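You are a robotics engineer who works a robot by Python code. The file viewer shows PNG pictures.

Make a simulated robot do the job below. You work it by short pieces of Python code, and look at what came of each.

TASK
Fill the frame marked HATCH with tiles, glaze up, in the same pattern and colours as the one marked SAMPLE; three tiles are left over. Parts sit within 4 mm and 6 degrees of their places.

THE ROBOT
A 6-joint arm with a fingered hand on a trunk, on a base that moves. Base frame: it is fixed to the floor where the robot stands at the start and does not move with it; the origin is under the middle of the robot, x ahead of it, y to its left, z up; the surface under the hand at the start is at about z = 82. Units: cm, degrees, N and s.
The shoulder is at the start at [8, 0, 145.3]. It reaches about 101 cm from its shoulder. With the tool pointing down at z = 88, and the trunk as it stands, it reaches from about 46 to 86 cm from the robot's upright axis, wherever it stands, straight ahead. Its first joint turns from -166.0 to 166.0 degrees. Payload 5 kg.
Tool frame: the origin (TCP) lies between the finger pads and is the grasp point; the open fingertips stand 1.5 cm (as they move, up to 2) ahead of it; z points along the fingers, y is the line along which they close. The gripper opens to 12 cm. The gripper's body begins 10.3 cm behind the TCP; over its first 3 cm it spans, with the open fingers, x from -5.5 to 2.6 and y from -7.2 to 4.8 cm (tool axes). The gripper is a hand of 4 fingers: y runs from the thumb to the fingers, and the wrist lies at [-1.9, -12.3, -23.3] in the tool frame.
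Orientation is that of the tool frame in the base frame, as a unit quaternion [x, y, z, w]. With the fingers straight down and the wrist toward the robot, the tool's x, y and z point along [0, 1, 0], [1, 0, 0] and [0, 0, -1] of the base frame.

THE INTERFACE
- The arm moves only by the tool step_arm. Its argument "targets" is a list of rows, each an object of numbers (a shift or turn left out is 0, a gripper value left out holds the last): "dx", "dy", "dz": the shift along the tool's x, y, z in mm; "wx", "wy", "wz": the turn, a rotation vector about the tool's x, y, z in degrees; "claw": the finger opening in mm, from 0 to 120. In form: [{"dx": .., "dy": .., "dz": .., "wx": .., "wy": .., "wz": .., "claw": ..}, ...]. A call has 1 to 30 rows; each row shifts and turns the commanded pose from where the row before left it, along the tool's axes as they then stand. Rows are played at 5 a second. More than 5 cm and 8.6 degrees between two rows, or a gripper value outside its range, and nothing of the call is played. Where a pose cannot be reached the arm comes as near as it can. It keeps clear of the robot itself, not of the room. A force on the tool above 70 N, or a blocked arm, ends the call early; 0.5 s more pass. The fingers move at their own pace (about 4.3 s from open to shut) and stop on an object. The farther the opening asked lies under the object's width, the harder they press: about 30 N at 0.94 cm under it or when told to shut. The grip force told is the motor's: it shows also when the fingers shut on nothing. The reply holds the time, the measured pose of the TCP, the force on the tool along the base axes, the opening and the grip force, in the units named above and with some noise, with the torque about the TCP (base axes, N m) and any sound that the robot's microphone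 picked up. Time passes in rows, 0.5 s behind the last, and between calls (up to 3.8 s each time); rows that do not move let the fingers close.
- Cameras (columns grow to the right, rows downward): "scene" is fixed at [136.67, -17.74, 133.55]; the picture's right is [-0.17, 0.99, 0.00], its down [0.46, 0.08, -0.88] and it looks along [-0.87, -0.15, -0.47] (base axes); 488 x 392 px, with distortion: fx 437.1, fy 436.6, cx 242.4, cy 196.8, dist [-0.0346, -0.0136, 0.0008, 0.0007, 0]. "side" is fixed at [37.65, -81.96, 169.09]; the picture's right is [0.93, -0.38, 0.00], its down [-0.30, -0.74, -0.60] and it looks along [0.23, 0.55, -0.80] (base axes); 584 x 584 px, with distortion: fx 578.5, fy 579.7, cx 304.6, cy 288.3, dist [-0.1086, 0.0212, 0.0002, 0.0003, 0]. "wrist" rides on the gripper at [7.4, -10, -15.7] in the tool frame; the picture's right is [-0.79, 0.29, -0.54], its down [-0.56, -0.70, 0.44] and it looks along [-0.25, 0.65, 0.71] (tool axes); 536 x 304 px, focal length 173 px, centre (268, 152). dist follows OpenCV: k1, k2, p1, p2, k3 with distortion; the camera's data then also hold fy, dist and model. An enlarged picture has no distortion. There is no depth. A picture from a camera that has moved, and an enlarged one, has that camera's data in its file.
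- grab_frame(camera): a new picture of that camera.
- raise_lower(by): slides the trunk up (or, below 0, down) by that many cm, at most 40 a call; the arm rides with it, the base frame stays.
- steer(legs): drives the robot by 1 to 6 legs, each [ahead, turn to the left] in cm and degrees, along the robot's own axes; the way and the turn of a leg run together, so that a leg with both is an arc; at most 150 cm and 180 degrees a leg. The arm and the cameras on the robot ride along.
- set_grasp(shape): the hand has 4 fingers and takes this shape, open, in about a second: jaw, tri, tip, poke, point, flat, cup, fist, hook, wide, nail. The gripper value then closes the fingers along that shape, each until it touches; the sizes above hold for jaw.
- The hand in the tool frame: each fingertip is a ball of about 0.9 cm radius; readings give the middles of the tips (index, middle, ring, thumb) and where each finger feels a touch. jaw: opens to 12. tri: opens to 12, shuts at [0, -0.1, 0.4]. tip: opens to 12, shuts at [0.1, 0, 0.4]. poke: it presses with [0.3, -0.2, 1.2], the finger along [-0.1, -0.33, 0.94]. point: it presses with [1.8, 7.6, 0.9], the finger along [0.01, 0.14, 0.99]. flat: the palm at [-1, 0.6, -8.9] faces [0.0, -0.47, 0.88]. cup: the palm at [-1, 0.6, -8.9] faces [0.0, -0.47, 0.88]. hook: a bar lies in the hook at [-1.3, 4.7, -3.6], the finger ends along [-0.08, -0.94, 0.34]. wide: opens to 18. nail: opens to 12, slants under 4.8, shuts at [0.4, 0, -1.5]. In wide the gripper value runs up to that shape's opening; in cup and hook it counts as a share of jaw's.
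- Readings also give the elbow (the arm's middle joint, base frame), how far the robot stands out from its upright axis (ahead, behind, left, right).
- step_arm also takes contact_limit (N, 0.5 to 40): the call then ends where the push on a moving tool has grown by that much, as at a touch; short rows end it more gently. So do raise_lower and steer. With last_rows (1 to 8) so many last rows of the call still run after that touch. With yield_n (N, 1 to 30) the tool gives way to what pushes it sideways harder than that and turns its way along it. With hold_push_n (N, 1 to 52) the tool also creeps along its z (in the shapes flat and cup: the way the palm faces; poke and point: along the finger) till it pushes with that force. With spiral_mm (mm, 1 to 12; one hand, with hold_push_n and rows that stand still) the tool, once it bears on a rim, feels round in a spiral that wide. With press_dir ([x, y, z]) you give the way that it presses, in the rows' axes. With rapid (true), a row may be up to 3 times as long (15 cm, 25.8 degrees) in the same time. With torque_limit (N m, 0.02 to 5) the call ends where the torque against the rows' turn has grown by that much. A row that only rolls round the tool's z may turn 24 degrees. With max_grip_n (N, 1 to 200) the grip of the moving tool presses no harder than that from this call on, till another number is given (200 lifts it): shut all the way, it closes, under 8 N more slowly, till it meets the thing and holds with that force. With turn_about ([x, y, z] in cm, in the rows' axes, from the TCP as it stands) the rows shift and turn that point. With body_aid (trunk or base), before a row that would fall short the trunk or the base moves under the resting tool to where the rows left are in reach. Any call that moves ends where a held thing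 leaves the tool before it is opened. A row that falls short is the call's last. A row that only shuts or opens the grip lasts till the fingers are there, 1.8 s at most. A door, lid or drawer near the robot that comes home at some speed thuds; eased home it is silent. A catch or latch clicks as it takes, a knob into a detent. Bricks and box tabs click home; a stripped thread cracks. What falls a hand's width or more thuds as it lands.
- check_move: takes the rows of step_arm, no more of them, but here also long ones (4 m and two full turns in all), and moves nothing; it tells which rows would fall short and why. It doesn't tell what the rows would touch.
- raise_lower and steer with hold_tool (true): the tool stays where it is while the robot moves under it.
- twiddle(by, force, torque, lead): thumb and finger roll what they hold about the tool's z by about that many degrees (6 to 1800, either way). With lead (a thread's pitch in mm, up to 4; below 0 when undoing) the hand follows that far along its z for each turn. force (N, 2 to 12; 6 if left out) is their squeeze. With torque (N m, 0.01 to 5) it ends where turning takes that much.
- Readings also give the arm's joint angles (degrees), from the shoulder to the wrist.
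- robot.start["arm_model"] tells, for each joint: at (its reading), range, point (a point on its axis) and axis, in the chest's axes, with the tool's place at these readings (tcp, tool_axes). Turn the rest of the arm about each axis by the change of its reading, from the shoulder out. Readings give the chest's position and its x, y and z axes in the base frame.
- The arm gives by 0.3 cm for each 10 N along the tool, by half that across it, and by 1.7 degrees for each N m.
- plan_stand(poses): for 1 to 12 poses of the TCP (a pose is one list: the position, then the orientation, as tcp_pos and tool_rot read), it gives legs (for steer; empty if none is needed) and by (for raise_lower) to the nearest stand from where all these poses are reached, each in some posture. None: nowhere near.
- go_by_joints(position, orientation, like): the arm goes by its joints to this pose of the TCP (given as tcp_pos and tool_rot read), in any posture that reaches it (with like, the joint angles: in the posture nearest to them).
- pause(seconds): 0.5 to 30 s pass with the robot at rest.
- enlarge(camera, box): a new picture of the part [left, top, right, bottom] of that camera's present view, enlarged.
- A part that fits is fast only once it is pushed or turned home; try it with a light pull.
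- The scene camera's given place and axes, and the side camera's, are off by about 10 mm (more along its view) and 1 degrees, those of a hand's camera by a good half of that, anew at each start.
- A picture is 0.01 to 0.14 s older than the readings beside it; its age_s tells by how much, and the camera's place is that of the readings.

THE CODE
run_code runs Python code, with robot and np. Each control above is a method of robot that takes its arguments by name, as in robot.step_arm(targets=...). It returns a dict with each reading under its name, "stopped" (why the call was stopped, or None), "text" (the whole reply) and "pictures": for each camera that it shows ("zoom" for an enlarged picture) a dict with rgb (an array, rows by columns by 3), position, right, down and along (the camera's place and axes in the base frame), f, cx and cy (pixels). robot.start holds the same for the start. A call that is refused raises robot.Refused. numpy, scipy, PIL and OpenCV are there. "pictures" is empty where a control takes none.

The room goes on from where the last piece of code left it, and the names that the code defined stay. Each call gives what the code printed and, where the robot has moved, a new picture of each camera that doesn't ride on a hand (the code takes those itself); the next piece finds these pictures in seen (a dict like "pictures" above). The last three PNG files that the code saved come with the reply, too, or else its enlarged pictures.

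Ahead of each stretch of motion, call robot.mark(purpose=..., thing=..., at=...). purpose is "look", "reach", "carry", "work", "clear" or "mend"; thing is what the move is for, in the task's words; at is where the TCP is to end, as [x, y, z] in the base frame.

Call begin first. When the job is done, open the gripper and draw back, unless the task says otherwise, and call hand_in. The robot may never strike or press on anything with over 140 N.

Request:
begin()

```text
The code runs in /workdir/runs/start0.
clock: 0.0
tcp_pos: [58.85, -8.9, 105.93]
tool_rot: [0.707, 0.707, 0.0, -0.001]
wrist_force: [0.2, -0.2, 0.0]
ft_torque: [0.01, 0.01, 0.03]
width: 11.95
gripper_force: 0.1
shape: jaw
fingertips: [[0.82, 6.8, 0.32], [-1.33, 6.96, 0.49], [-3.57, 6.88, 0.02], [-0.02, -6.9, 0.18]]
joint angles: [15.7, 14.8, 0.0, 122.4, 9.5, -101.1, -10.7]
elbow: [21.66, -3.7, 106.7]
trunk travel left (down, up): [-73.2, 10.8]
robot x, y, heading: [-0.09, -0.3, -0.1]
stands out: [68.1, 29.6, 33.8, 33.8]
chest position: [-0.04, 0.05, 145.25]
chest axes: [[1.0, 0.0, -0.0001], [0.0, 1.0, 0.0], [0.0001, 0.0, 1.0]]
at 0 s; pictures: scene, side
```

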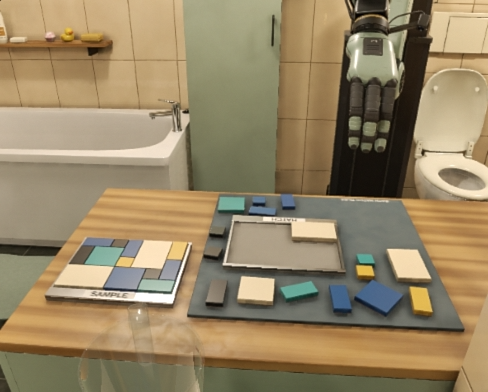

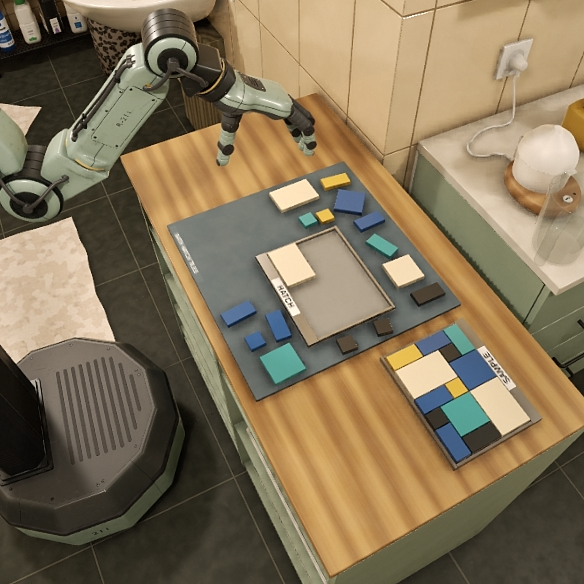

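```python
from PIL import Image
import cv2, os
print(robot.start.keys())
print(robot.start['text'])
print(robot.start['arm_model'])
for k,v in robot.start['pictures'].items():
    print(k,{a:b for a,b in v.items() if a!='rgb'})
z1=robot.enlarge(camera='side',box=[370,305,555,490])
z2=robot.enlarge(camera='side',box=[200,160,460,420])
z3=robot.enlarge(camera='scene',box=[180,170,470,340])
for i,z in enumerate([z1,z2,z3]):
    p=z['pictures']['zoom']
    print(p['rgb'].shape,{a:b for a,b in p.items() if a!='rgb'})
    Image.fromarray(p['rgb']).save(f'z{i}.png')
```

```text
dict_keys(['stopped', 'text', 'clock', 'tcp_pos', 'tool_rot', 'wrist_force', 'ft_torque', 'width', 'gripper_force', 'shape', 'fingertips', 'joint angles', 'elbow', 'trunk travel left (down, up)', 'robot x, y, heading', 'stands out', 'chest position', 'chest axes', 'pictures', 'arm_model'])
clock: 0.0
tcp_pos: [58.85, -8.9, 105.93]
tool_rot: [0.707, 0.707, 0.0, -0.001]
wrist_force: [0.2, -0.2, 0.0]
ft_torque: [0.01, 0.01, 0.03]
width: 11.95
gripper_force: 0.1
shape: jaw
fingertips: [[0.82, 6.8, 0.32], [-1.33, 6.96, 0.49], [-3.57, 6.88, 0.02], [-0.02, -6.9, 0.18]]
joint angles: [15.7, 14.8, 0.0, 122.4, 9.5, -101.1, -10.7]
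elbow: [21.66, -3.7, 106.7]
trunk travel left (down, up): [-73.2, 10.8]
robot x, y, heading: [-0.09, -0.3, -0.1]
stands out: [68.1, 29.6, 33.8, 33.8]
chest position: [-0.04, 0.05, 145.25]
chest axes: [[1.0, 0.0, -0.0001], [0.0, 1.0, 0.0], [0.0001, 0.0, 1.0]]
{'at': [15.67, 14.8, 0.0, 122.42, 9.53, -101.11, -10.75], 'range': [[-164.0, 164.0], [-66.0, 124.0], [0.0, 0.0], [2.0, 147.0], [-164.0, 164.0], [-115.0, 115.0], [-172.0, 172.0]], 'point': [[7.99, 0.01, 10.51], [7.99, 0.0, 0.01], [11.0, -0.84, -11.8], [21.61, -3.82, -38.36], [31.46, -6.58, -33.01], [46.57, -10.82, -16.04], [50.78, -10.82, -21.63]], 'axis': [[0.0001, 0.0, -1.0], [-0.2701, -0.9628, 0.0], [0.0, 0.0, 0.0], [-0.2701, -0.9628, 0.0], [0.6538, -0.1834, 0.7341], [-0.1494, -0.9824, -0.1124], [0.6019, -0.0001, -0.7986]], 'slides': [False, False, False, False, False, False, False], 'tcp': [58.86, -8.88, -39.34], 'tool_axes': [[0.0005, 1.0, 0.0002], [1.0, -0.0005, 0.0001], [0.0001, 0.0002, -1.0]]}
scene {'position': array([136.67, -17.74, 133.55]), 'right': array([-0.167,  0.986,  0.   ]), 'down': array([ 0.46  ,  0.0779, -0.8845]), 'along': array([-0.8721, -0.1477, -0.4665]), 'f': 437.1, 'cx': 242.4, 'cy': 196.8, 'fy': 436.6, 'dist': array([-0.0346, -0.0136,  0.0008,  0.0007,  0.    ]), 'model': 'radial', 'age_s': 0.038}
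wrist {'position': array([ 48.77,  -1.57, 121.68]), 'right': array([ 0.2865, -0.7899,  0.5422]), 'down': array([-0.7001, -0.5589, -0.4444]), 'along': array([ 0.6541, -0.2522, -0.7132]), 'f': 173.2, 'cx': 268.0, 'cy': 152.0, 'age_s': 0.043}
side {'position': array([ 37.65, -81.96, 169.09]), 'right': array([ 0.9259, -0.3779,  0.    ]), 'down': array([-0.3033, -0.7431, -0.5964]), 'along': array([ 0.2254,  0.5522, -0.8027]), 'f': 578.5, 'cx': 304.6, 'cy': 288.3, 'fy': 579.7, 'dist': array([-0.1086,  0.0212,  0.0002,  0.0003,  0.    ]), 'model': 'radial', 'age_s': 0.028}
(584, 584, 3) {'position': array([ 37.65, -81.96, 169.09]), 'right': array([ 0.9259, -0.3779,  0.    ]), 'down': array([-0.3033, -0.7431, -0.5964]), 'along': array([ 0.2254,  0.5522, -0.8027]), 'f': 1746.6, 'cx': -197.9, 'cy': -47.4, 'age_s': 0.028}
(584, 584, 3) {'position': array([ 37.65, -81.96, 169.09]), 'right': array([ 0.9259, -0.3779,  0.    ]), 'down': array([-0.3033, -0.7431, -0.5964]), 'along': array([ 0.2254,  0.5522, -0.8027]), 'f': 1284.2, 'cx': 234.3, 'cy': 288.1, 'age_s': 0.028}
(392, 488, 3) {'position': array([136.67, -17.74, 133.55]), 'right': array([-0.167,  0.986,  0.   ]), 'down': array([ 0.46  ,  0.0779, -0.8845]), 'along': array([-0.8721, -0.1477, -0.4665]), 'f': 726.9, 'cx': 104.2, 'cy': 97.6, 'age_s': 0.038}
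at 0 s; pictures: z0.png, z1.png, z2.png
```

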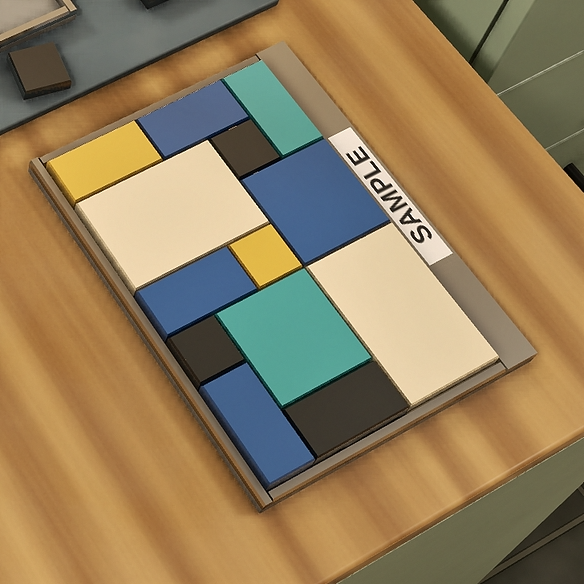

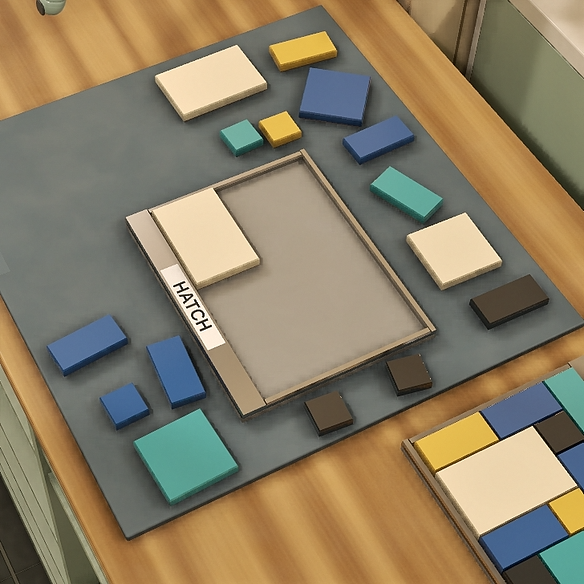

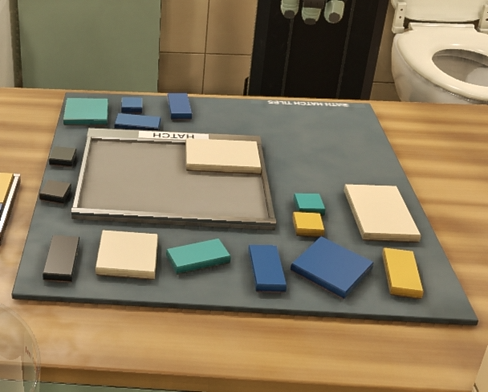

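```python
def proj(p,P):
    P=np.asarray(P,float); d=P-p['position']
    x=d@p['right']; y=d@p['down']; z=d@p['along']
    x=x/z; y=y/z
    if 'dist' in p:
        k1,k2,p1,p2,k3=p['dist']; r2=x*x+y*y; s=1+k1*r2+k2*r2*r2+k3*r2**3
        x,y=x*s+2*p1*x*y+p2*(r2+2*x*x), y*s+p1*(r2+2*y*y)+2*p2*x*y
    return np.stack([p['f']*x+p['cx'],p.get('fy',p['f'])*y+p['cy']],-1)
def ray(p,uv):
    uv=np.asarray(uv,float)
    x=(uv[...,0]-p['cx'])/p['f']; y=(uv[...,1]-p['cy'])/p.get('fy',p['f'])
    return x[...,None]*p['right']+y[...,None]*p['down']+p['along']
def back(p,uv,z):
    r=ray(p,uv); t=(z-p['position'][2])/r[...,2]
    return p['position']+t[...,None]*r
def zoom(cam,box):
    return robot.enlarge(camera=cam,box=[int(b) for b in box])['pictures']['zoom']
def ortho(ps,x0,x1,y0,y1,z,s=20):
    # image: up=+x, left=+y
    H=int((x1-x0)*s); W=int((y1-y0)*s)
    X,Y=np.meshgrid(x1-np.arange(H)/s,y1-np.arange(W)/s,indexing='ij')
    P=np.stack([X,Y,np.full_like(X,z)],-1)
    acc=np.zeros((H,W,3)); wt=np.zeros((H,W))
    for p in ps:
        uv=proj(p,P).astype(np.float32)
        h,w=p['rgb'].shape[:2]
        im=cv2.remap(np.ascontiguousarray(p['rgb']),uv[...,0],uv[...,1],cv2.INTER_CUBIC)
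        m=np.clip(np.minimum(np.minimum(uv[...,0],w-1-uv[...,0]),np.minimum(uv[...,1],h-1-uv[...,1]))-1,0,30)*(((P-p['position'])@p['along'])>0)
        acc+=im*m[...,None]; wt+=m
    return (acc/np.maximum(wt,1e-6)[...,None]).astype(np.uint8)
side0=[zoom('side',[u,v,u+98,v+98]) for u in range(160,481,80) for v in range(150,400,80)]
scene0=[zoom('scene',[u,v,u+82,v+66]) for u in range(36,410,61) for v in range(180,300,50)]
Image.fromarray(ortho(side0,35,90,-65,12,83,15)).save('a.png')
Image.fromarray(ortho(scene0,35,90,-65,12,83,15)).save('b.png')
w0=robot.grab_frame(camera='wrist')['pictures']['wrist']
Image.fromarray(w0['rgb']).resize((1072,608),Image.BICUBIC).save('c.png')
```

```text
at 0 s; pictures: a.png, b.png, c.png
```

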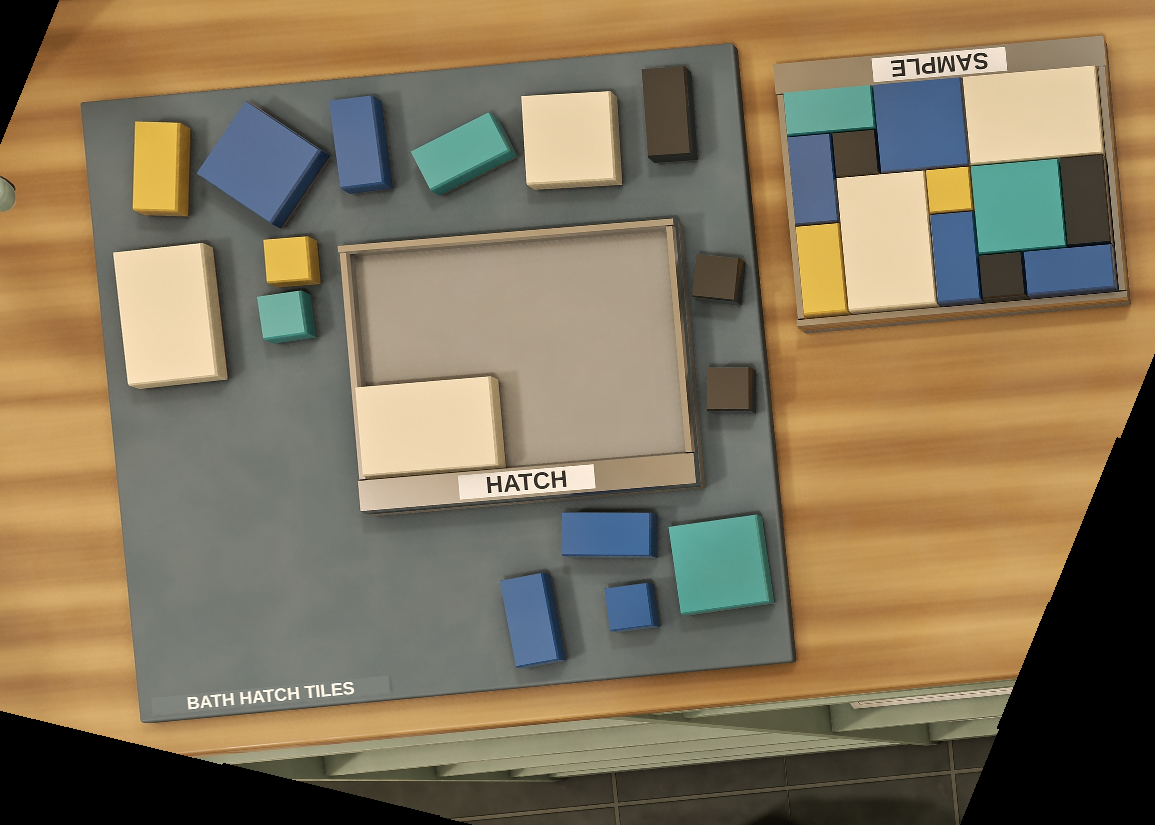

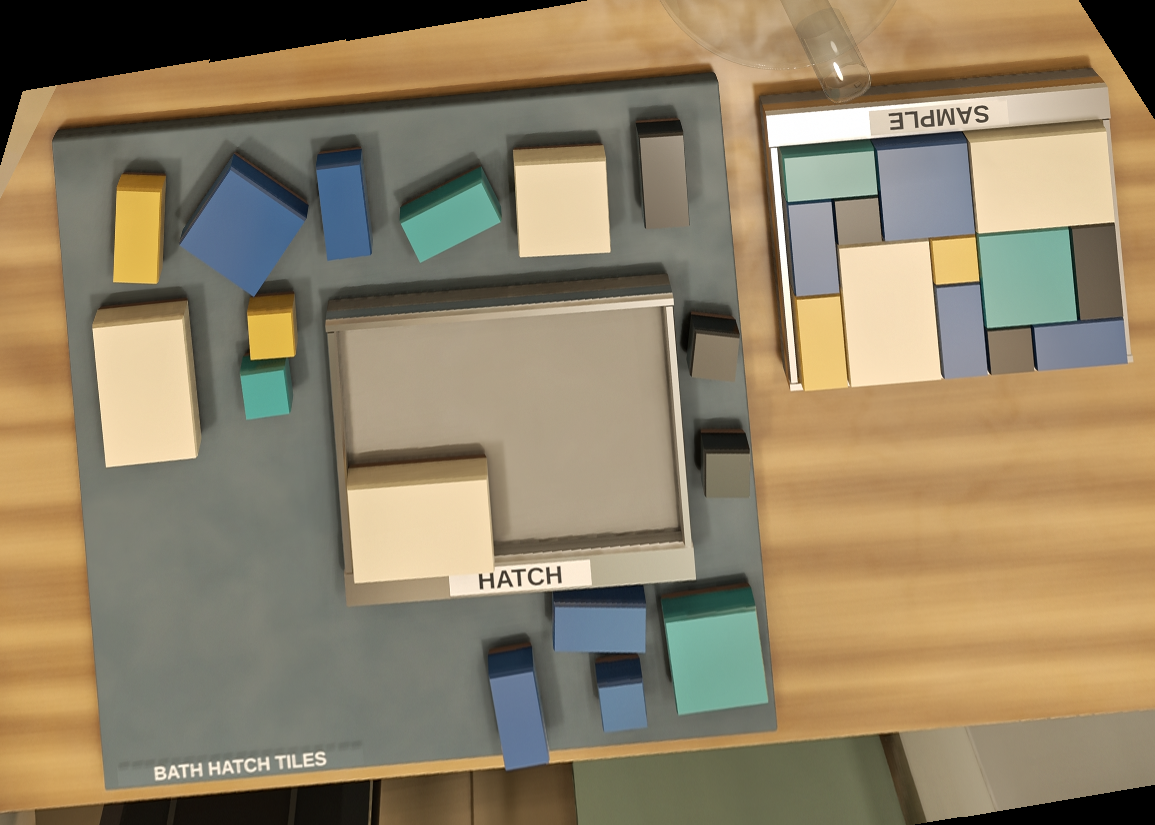

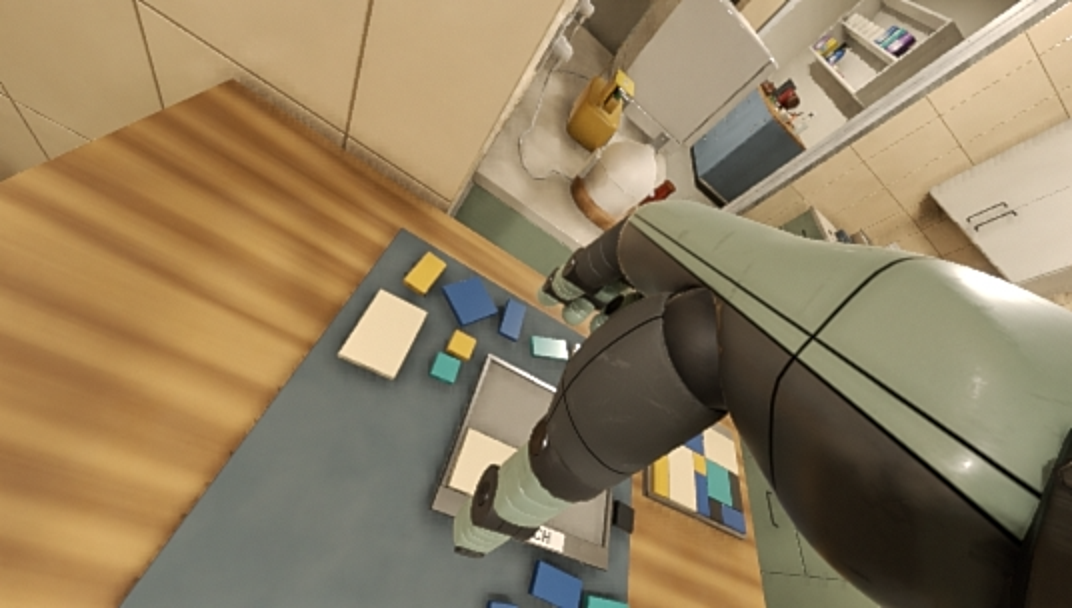

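```python
def sheet(ps,name,cols=2,scale=1):
    ims=[p['rgb'] if isinstance(p,dict) else p for p in ps]
    h=max(i.shape[0] for i in ims); w=max(i.shape[1] for i in ims)
    rows=(len(ims)+cols-1)//cols
    S=np.zeros((rows*h,cols*w,3),np.uint8)
    for k,i in enumerate(ims):
        S[(k//cols)*h:(k//cols)*h+i.shape[0],(k%cols)*w:(k%cols)*w+i.shape[1]]=i
    im=Image.fromarray(S)
    if scale!=1: im=im.resize((int(S.shape[1]*scale),int(S.shape[0]*scale)),Image.BICUBIC)
    im.save(name)
sheet([zoom('scene',[275,200,357,266]),zoom('scene',[130,230,212,310]),zoom('scene',[345,240,440,322]),zoom('scene',[195,250,290,326])],'a.png',scale=1.3)
sheet([zoom('side',[240,215,338,313]),zoom('side',[300,270,400,370]),zoom('side',[210,290,310,390]),zoom('side',[290,160,390,260])],'b.png')
hs0=zoom('side',[200,55,330,185]); hc0=zoom('scene',[320,80,420,160])
sheet([hs0,hc0],'c.png')
```

```text
at 0 s; pictures: a.png, b.png, c.png
```

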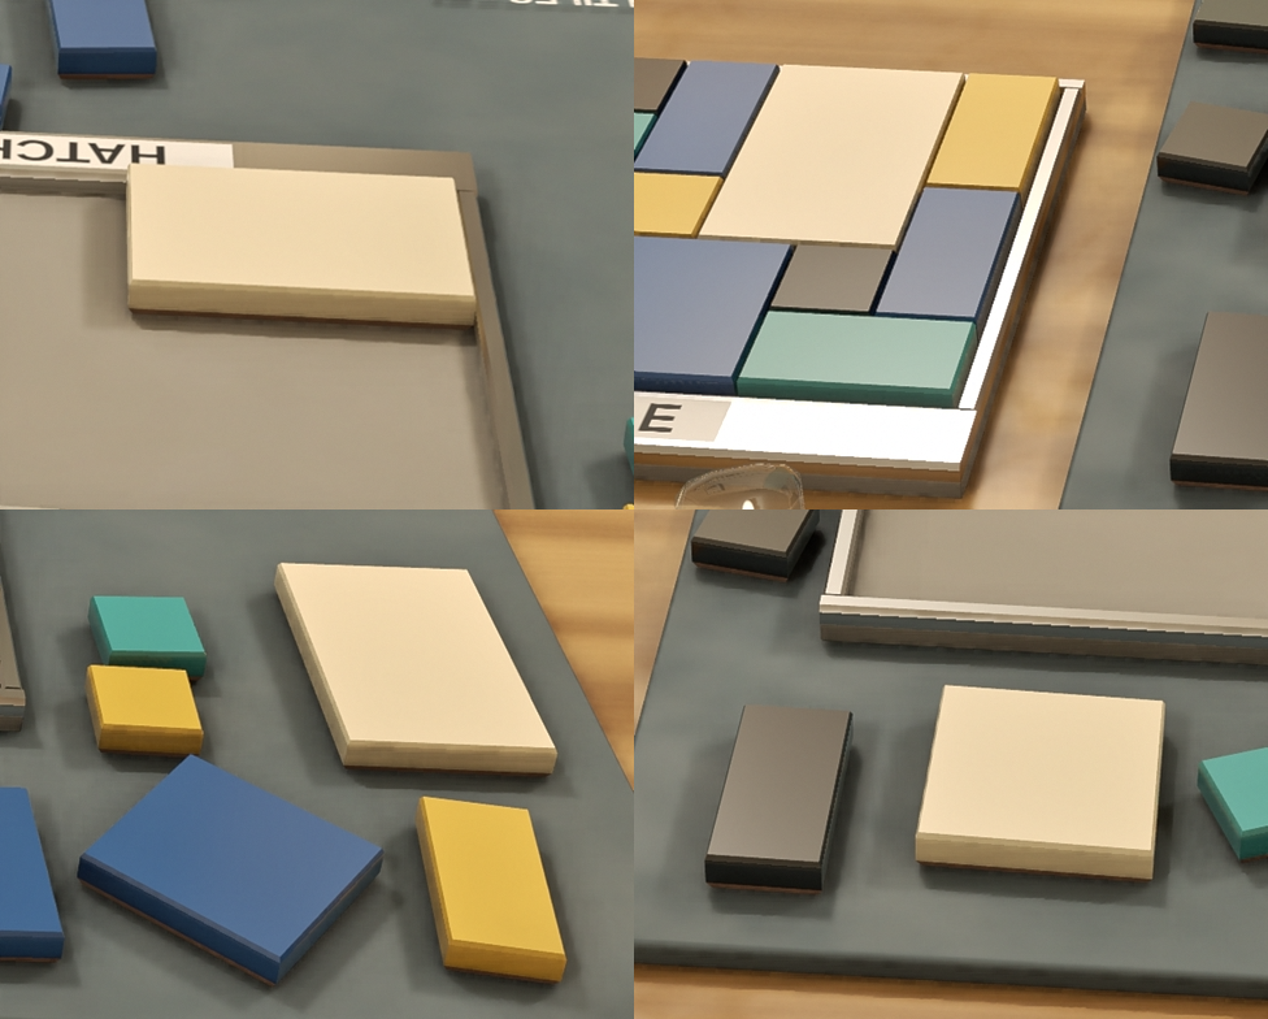

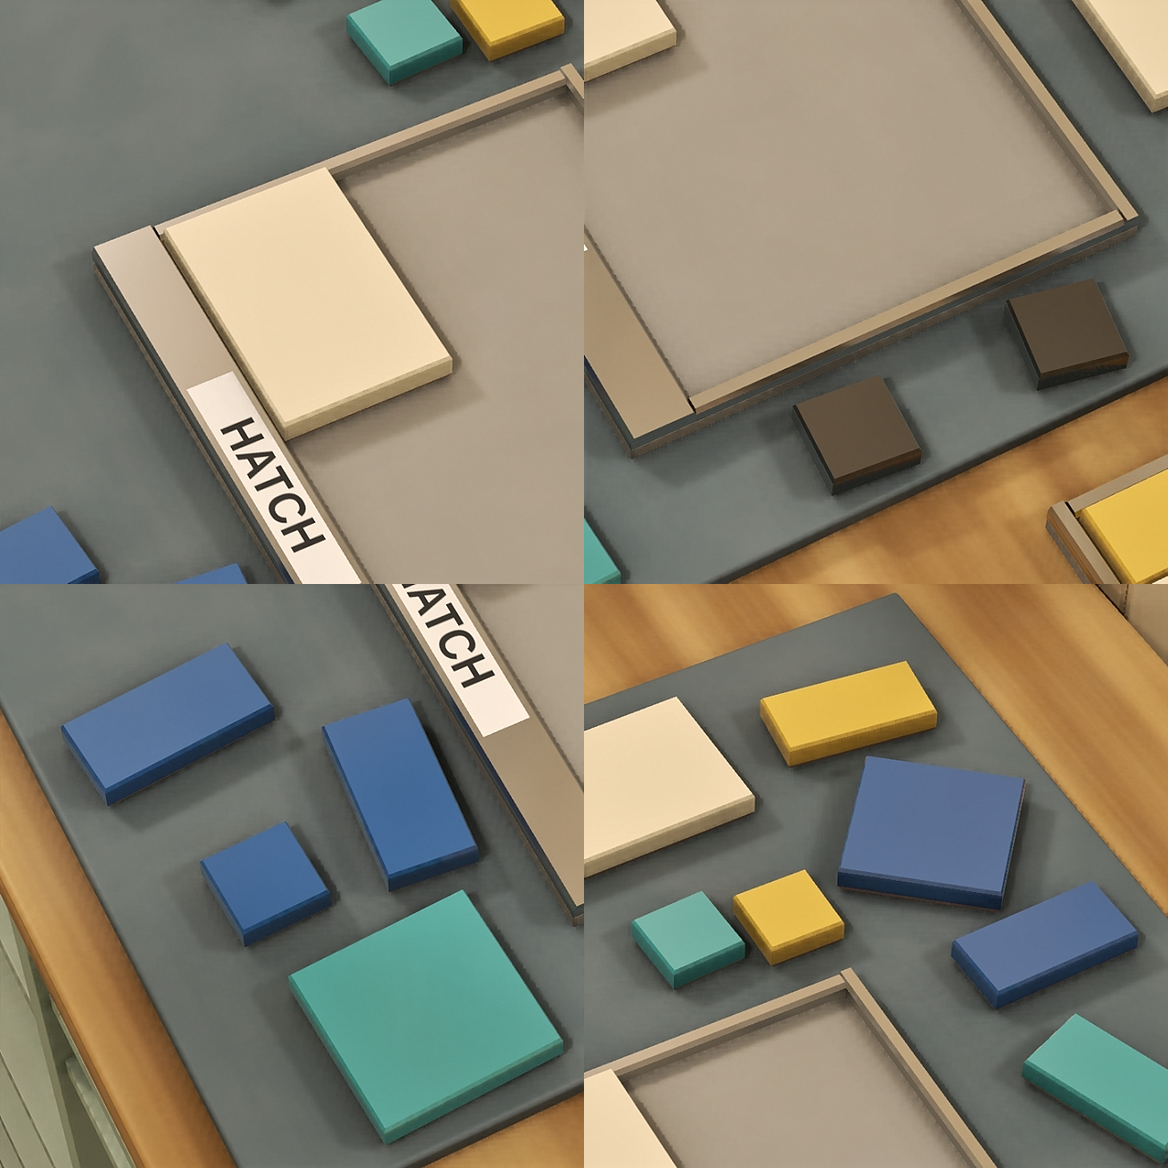

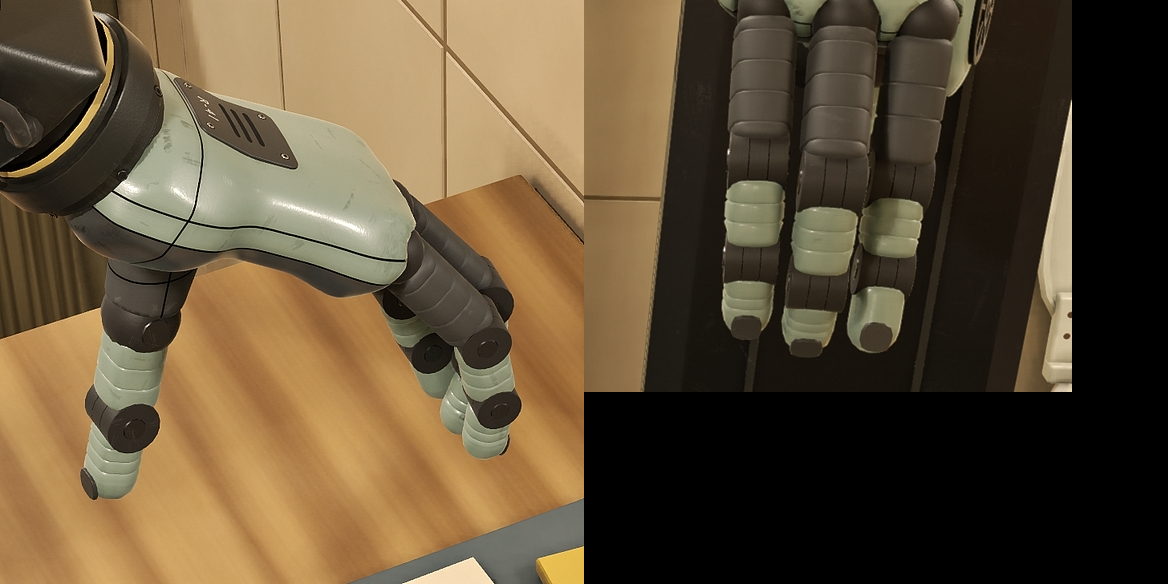

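```python
def mosaic(ps,f):
    b=[]
    for p in ps:
        h,w=p['rgb'].shape[:2]
        b.append([(0-p['cx'])/p['f'],(0-p['cy'])/p['f'],(w-p['cx'])/p['f'],(h-p['cy'])/p['f']])
    b=np.array(b); x0,y0=b[:,:2].min(0); x1,y1=b[:,2:].max(0)
    cx=-np.floor(x0*f); cy=-np.floor(y0*f); W=int((x1-x0)*f); H=int((y1-y0)*f)
    U,V=np.meshgrid(np.arange(W)+.5,np.arange(H)+.5)
    acc=np.zeros((H,W,3),np.float32); wt=np.zeros((H,W),np.float32)
    for p in ps:
        h,w=p['rgb'].shape[:2]
        u=((U-cx)/f*p['f']+p['cx']-.5).astype(np.float32); v=((V-cy)/f*p['f']+p['cy']-.5).astype(np.float32)
        im=cv2.remap(np.ascontiguousarray(p['rgb']),u,v,cv2.INTER_CUBIC)
        m=np.clip(np.minimum(np.minimum(u,w-1-u),np.minimum(v,h-1-v))-2,0,40)
        acc+=im*m[...,None]; wt+=m
    q={k:ps[0][k] for k in ('position','right','down','along')}
    q.update(f=f,cx=cx-.5,cy=cy-.5,rgb=(acc/np.maximum(wt,1e-6)[...,None]).astype(np.uint8))
    return q
MS0=mosaic(side0,3400); MC0=mosaic(scene0,2600)
print(MS0['rgb'].shape,MC0['rgb'].shape)
print([(p['f'],p['cx'],p['cy']) for p in side0[:5]])
Image.fromarray(MS0['rgb']).save('a.png'); Image.fromarray(MC0['rgb']).save('b.png')
```

```text
(2067, 2536, 3) (1007, 2705, 3)
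[(3383.5, 857.0, 818.8), (3404.8, 858.3, 347.0), (3389.6, 857.0, -125.6), (3332.7, 851.6, -587.2), (3417.2, 384.8, 821.6)]
at 0 s; pictures: none, as the robot has not moved
```

View /workdir/runs/start0/a.png

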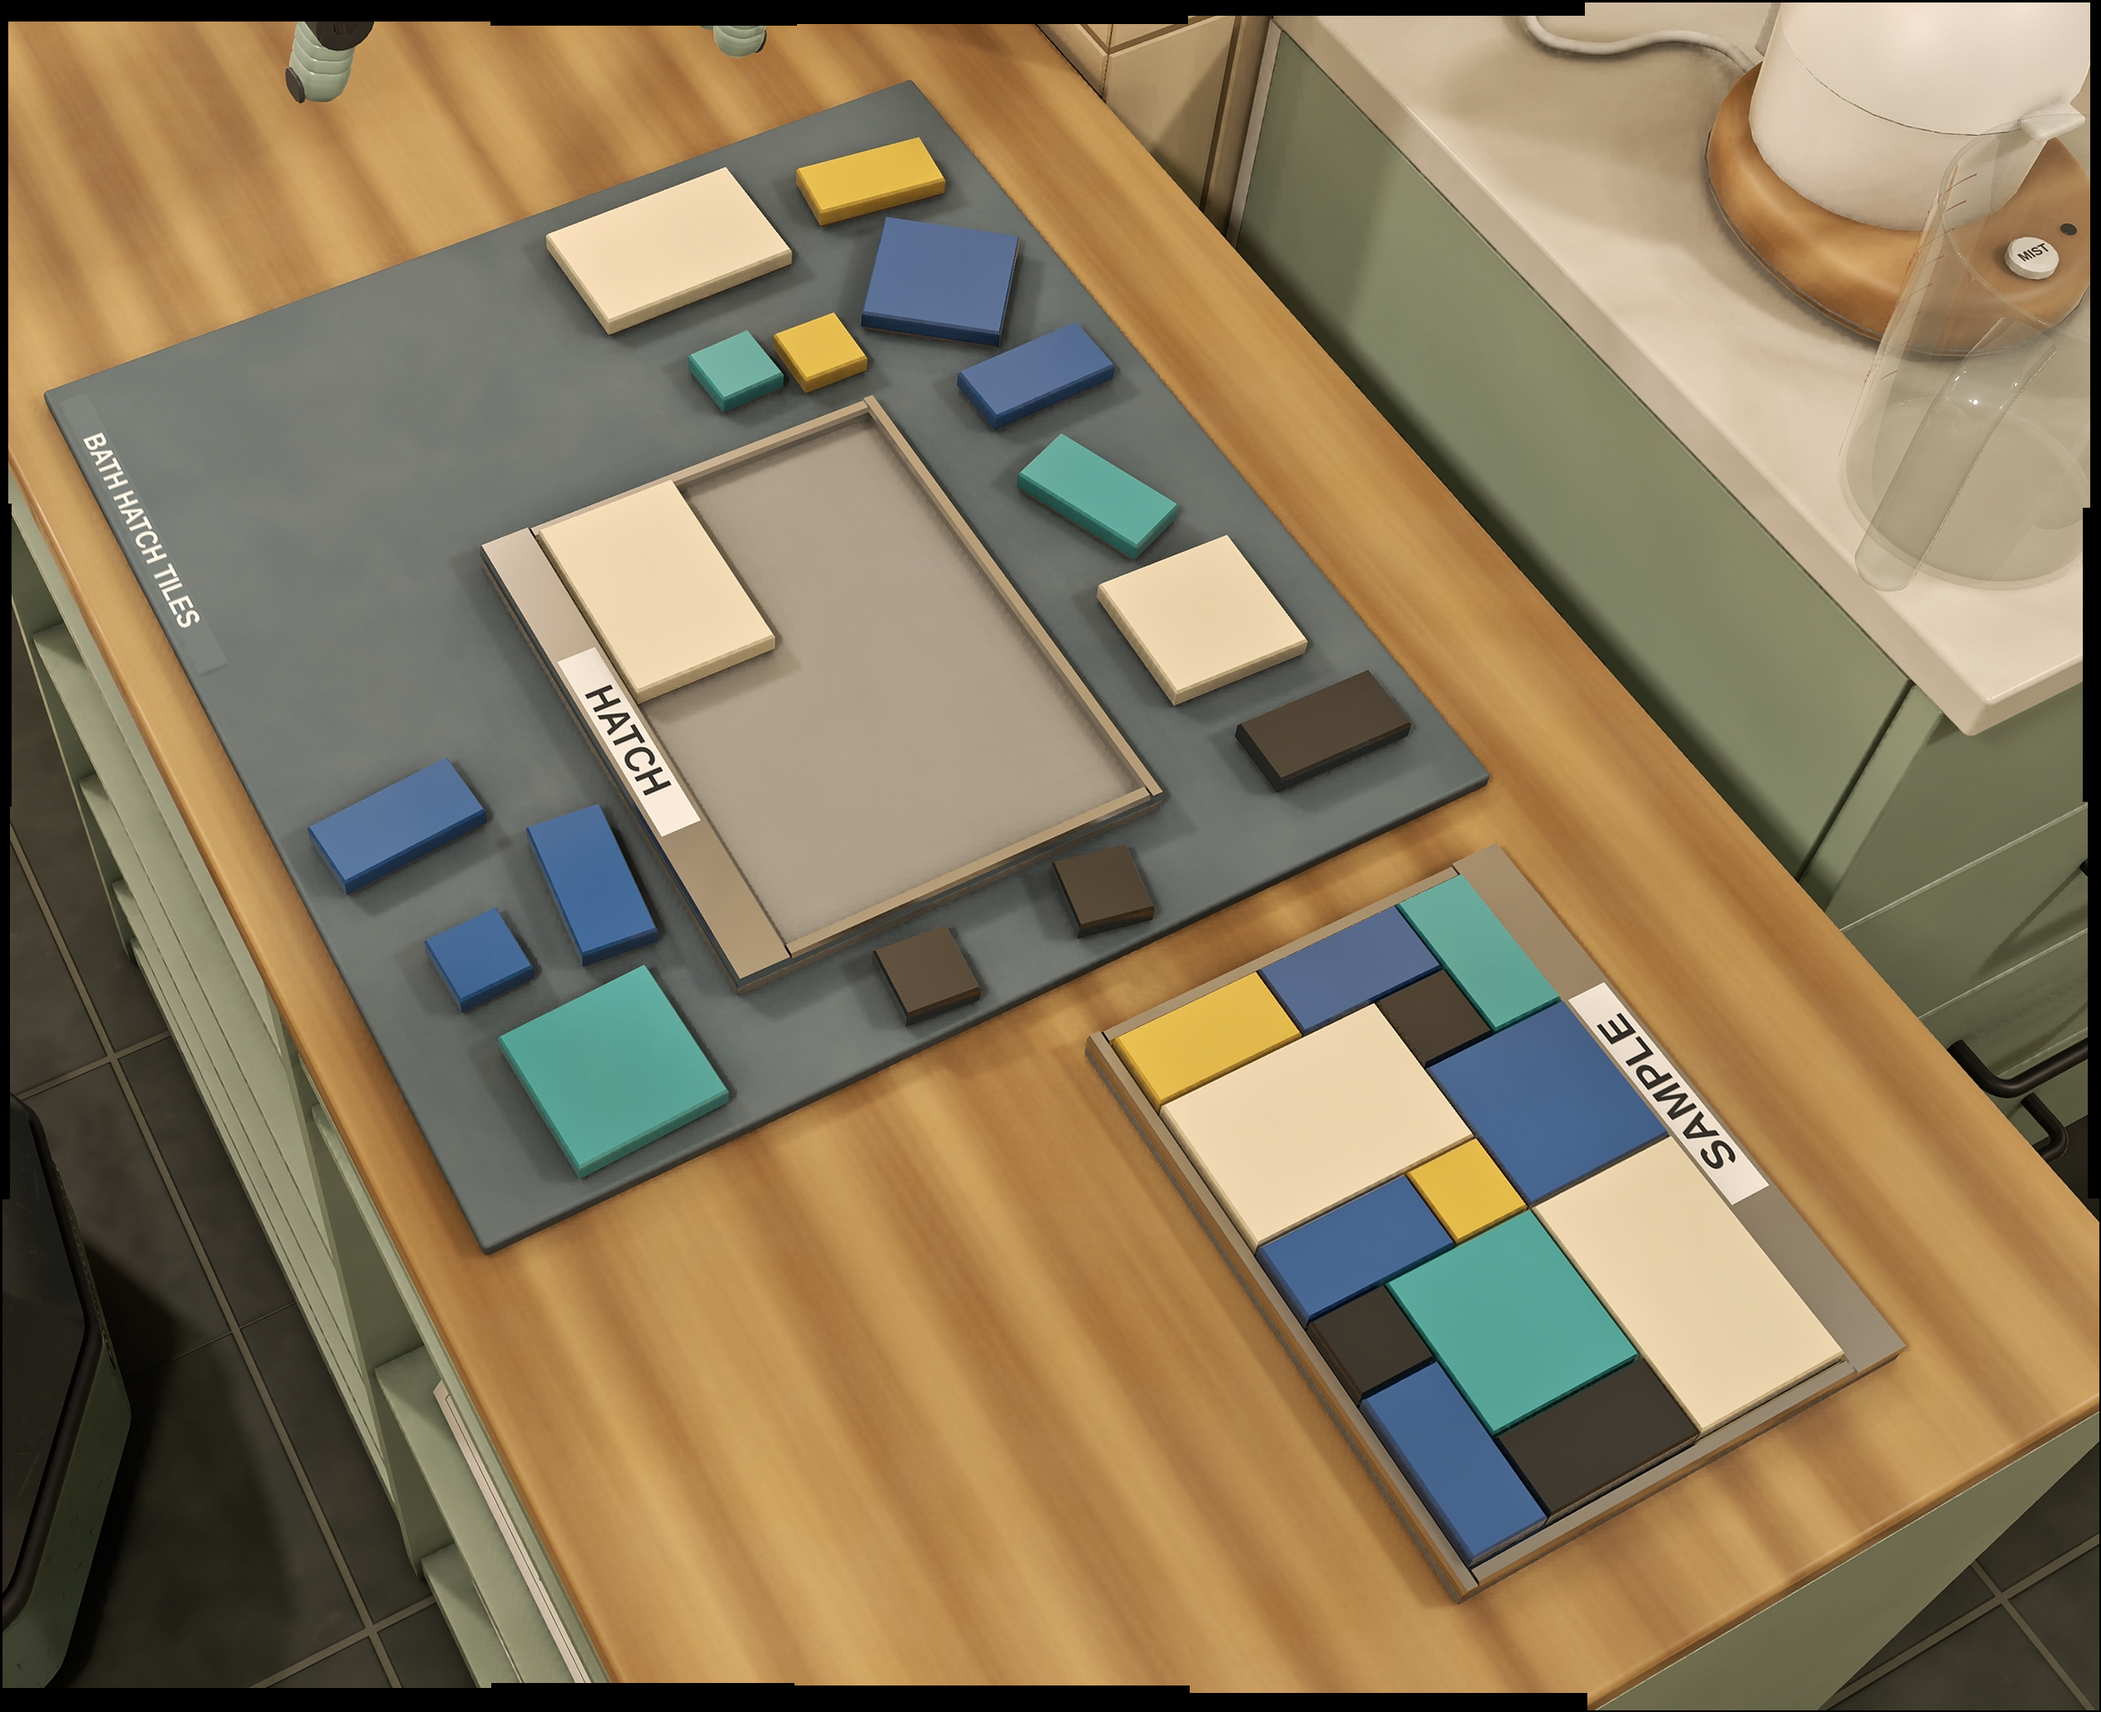

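View /workdir/runs/start0/b.png

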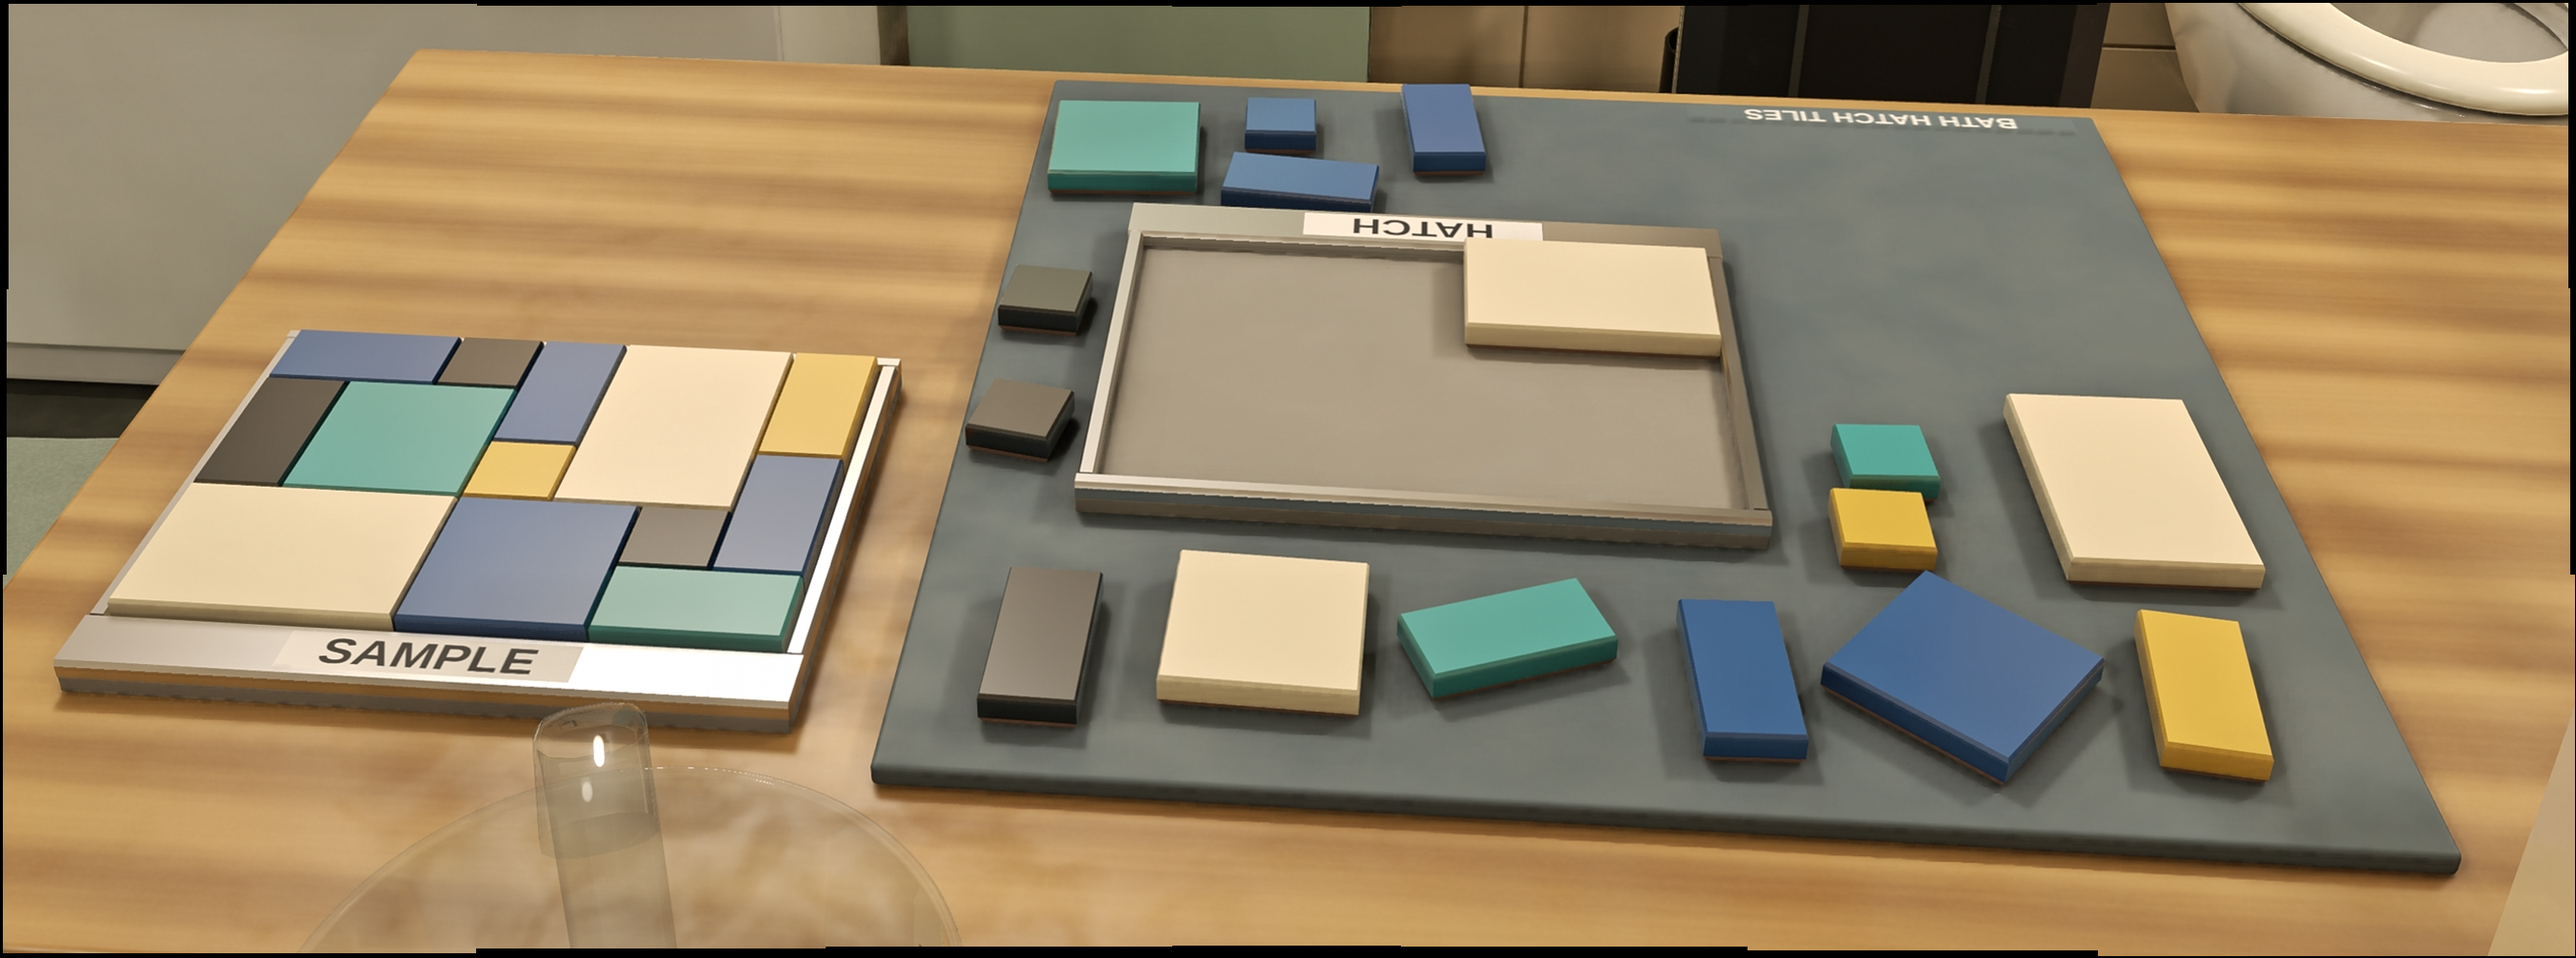

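```python
from scipy.spatial.transform import Rotation as Rot
from scipy.optimize import least_squares
ks=2536/2130; kc=2705/2576
# name: (nx,ny, side corners, scene corners)  order NL FL FR NR
T={
'C23':(3,2,[(555,239),(736,170),(800,251),(618,323)],[(2182,401),(2261,565),(2070,558),(2008,394)]),
'Y12':(2,1,[(809,172),(932,139),(956,179),(833,212)],[(2237,622),(2270,755),(2164,742),(2140,611)]),
'B22':(2,2,[(898,221),(1031,239),(1012,333),(876,315)],[(2102,659),(2006,759),(1826,661),(1926,571)]),
'Y11':(1,1,[(786,339),(846,317),(877,359),(817,382)],[(1921,492),(1934,545),(1842,543),(1831,489)]),
'T11':(1,1,[(700,359),(758,336),(792,377),(734,401)],[(1919,426),(1937,475),(1848,474),(1834,425)]),
'B12a':(2,1,[(972,377),(1093,328),(1127,368),(1007,418)],[(1773,603),(1805,734),(1704,733),(1679,600)]),
'T12':(1,2,[(1033,477),(1076,440),(1193,512),(1151,550)],[(1576,579),(1614,635),(1436,673),(1400,614)]),
'C22':(2,2,[(1114,594),(1244,543),(1324,646),(1193,699)],[(1368,564),(1357,689),(1160,674),(1182,551)]),
'D12':(2,1,[(1256,735),(1387,680),(1429,732),(1297,787)],[(1101,572),(1076,698),(980,694),(1011,568)]),
'D11a':(1,1,[(1069,873),(1142,857),(1168,915),(1095,932)],[(1072,389),(1047,434),(968,425),(996,379)]),
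'D11b':(1,1,[(887,964),(961,939),(992,998),(919,1023)],[(1090,270),(1075,310),(1000,305),(1018,265)]),
'B12b':(2,1,[(314,839),(454,768),(491,819),(351,890)],[(1470,85),(1484,151),(1414,152),(1403,85)]),
'B12c':(1,2,[(535,839),(608,816),(665,938),(591,963)],[(1378,164),(1370,198),(1223,186),(1235,152)]),
'B11':(1,1,[(432,954),(503,921),(539,977),(468,1010)],[(1314,99),(1314,131),(1246,130),(1248,98)]),
'T22':(2,2,[(508,1050),(653,979),(737,1104),(589,1179)],[(1199,102),(1196,172),(1049,170),(1061,100)]),
'C0':(2,3,[(547,541),(681,487),(784,643),(647,700)],[(1705,249),(1718,335),(1467,322),(1466,238)]),
}
names=list(T)
def corr(p,c):
    q=dict(p); R=Rot.from_rotvec(np.radians(c[3:6])).as_matrix()
    q['position']=p['position']+c[:3]
    for k in('right','down','along'): q[k]=R@p[k]
    return q
def rect(x,y,a,lx,ly,z):
    c,s=np.cos(np.radians(a)),np.sin(np.radians(a))
    L=np.array([[-1,1],[1,1],[1,-1],[-1,-1]])*[lx/2,ly/2]
    return np.c_[x+c*L[:,0]-s*L[:,1],y+s*L[:,0]+c*L[:,1],np.full(4,z)]
def tips_world(r):
    R=Rot.from_quat(r['tool_rot']).as_matrix()
    return np.array(r['tcp_pos'])+np.array(r['fingertips'])@R.T
tw=tips_world(robot.start)
tipobs=[('side',hs0,tw[3],(114,475)),('side',hs0,tw[2],(484,436)),('scene',hc0,tw[2],(162,318)),('scene',hc0,tw[1],(223,333)),('scene',hc0,tw[0],(289,328))]
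def res(v):
    cs,cc=v[:6],v[6:12]; u,g,z,z0=v[12:16]
    A=corr(MS0,cs); B=corr(MC0,cc); r=[]
    for i,n in enumerate(names):
        nx,ny,a,b=T[n]; x,y,an=v[16+3*i:19+3*i]
        P=rect(x,y,an,nx*u-g,ny*u-g,z0 if n=='C0' else z)
        r+=list(((proj(A,P)-np.array(a)*ks)/1.2).ravel())+list(((proj(B,P)-np.array(b)*kc)/1.2).ravel())
    for cam,p,P,uv in tipobs:
        r+=list((proj(corr(p,cs if cam=='side' else cc),P)-uv)/3)
    r+=list(cs/1.0)+list(cc/1.0)
    return np.array(r)
v0=[0]*12+[3,.3,83,83.5]
for n in names:
    P=back(MS0,np.array(T[n][2])*ks,83); d=P[1]-P[0]
    v0+=[*P.mean(0)[:2],np.degrees(np.arctan2(d[1],d[0]))]
s=least_squares(res,v0); v=s.x
np.set_printoptions(precision=3,suppress=True,linewidth=150)
sd=np.sqrt(np.diag(np.linalg.inv(s.jac.T@s.jac)))
print(v[:16]); print(sd[:19]); print(np.std(s.fun[:256]),s.fun[256:266])
for i,n in enumerate(names): print(n,v[16+3*i:19+3*i])
```

```text
[-0.936 -0.164  0.469 -0.125  0.015  0.104  0.011 -0.807 -0.18  -0.055 -0.806  0.603  2.985  0.249 84.154 84.708]
[0.529 0.499 0.43  0.102 0.13  0.382 0.484 0.485 0.218 0.068 0.069 0.382 0.021 0.015 0.143 0.14  0.129 0.092 0.418]
0.978330457728225 [-0.563 -0.707  0.271  0.351 -0.656 -0.744  0.461  0.064 -0.186  0.934]
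C23 [67.72  -0.113  6.351]
Y12 [77.462  0.516 -1.639]
B22 [ 77.769  -6.185 -33.828]
Y11 [71.33  -8.113  4.711]
T11 [67.68  -7.792  7.528]
B12a [ 79.103 -12.645   6.902]
T12 [ 78.513 -19.462  26.76 ]
C22 [ 79.427 -26.595   3.721]
D12 [ 81.166 -33.08    4.484]
D11a [ 70.263 -36.343  -5.839]
D11b [ 62.896 -37.199   0.025]
B12b [ 47.615 -24.096  10.471]
B12c [ 53.278 -29.152   0.13 ]
B11 [ 48.482 -30.665   7.872]
T22 [ 51.312 -36.57    8.283]
C0 [ 60.193 -17.781   5.037]
at 0 s; pictures: none, as the robot has not moved
```

```python
CS,CC=v[:6].copy(),v[6:12].copy(); V1=v.copy()
A=corr(MS0,CS); B=corr(MC0,CC)
def crop(p,c,r=40,k=6):
    u,w=int(round(c[0])),int(round(c[1]))
    im=cv2.resize(np.ascontiguousarray(p['rgb'][w-r:w+r,u-r:u+r]),None,fx=k,fy=k,interpolation=cv2.INTER_CUBIC)
    cv2.putText(im,f'{u-r},{w-r}',(4,16),0,.55,(255,0,0),1)
    return im
sheet([crop(A,np.array(c)*ks) for c in [(882,418),(1160,800),(795,968),(545,548),(775,648),(652,702)]],'a.png',cols=3)
sheet([crop(B,np.array(c)*kc) for c in [(1142,240),(1095,487),(1752,520),(1715,345),(1475,335),(1700,745)]],'b.png',cols=3)
robot.grab_frame(camera='side') and None
```

```text
at 0 s; pictures: a.png, b.png
```

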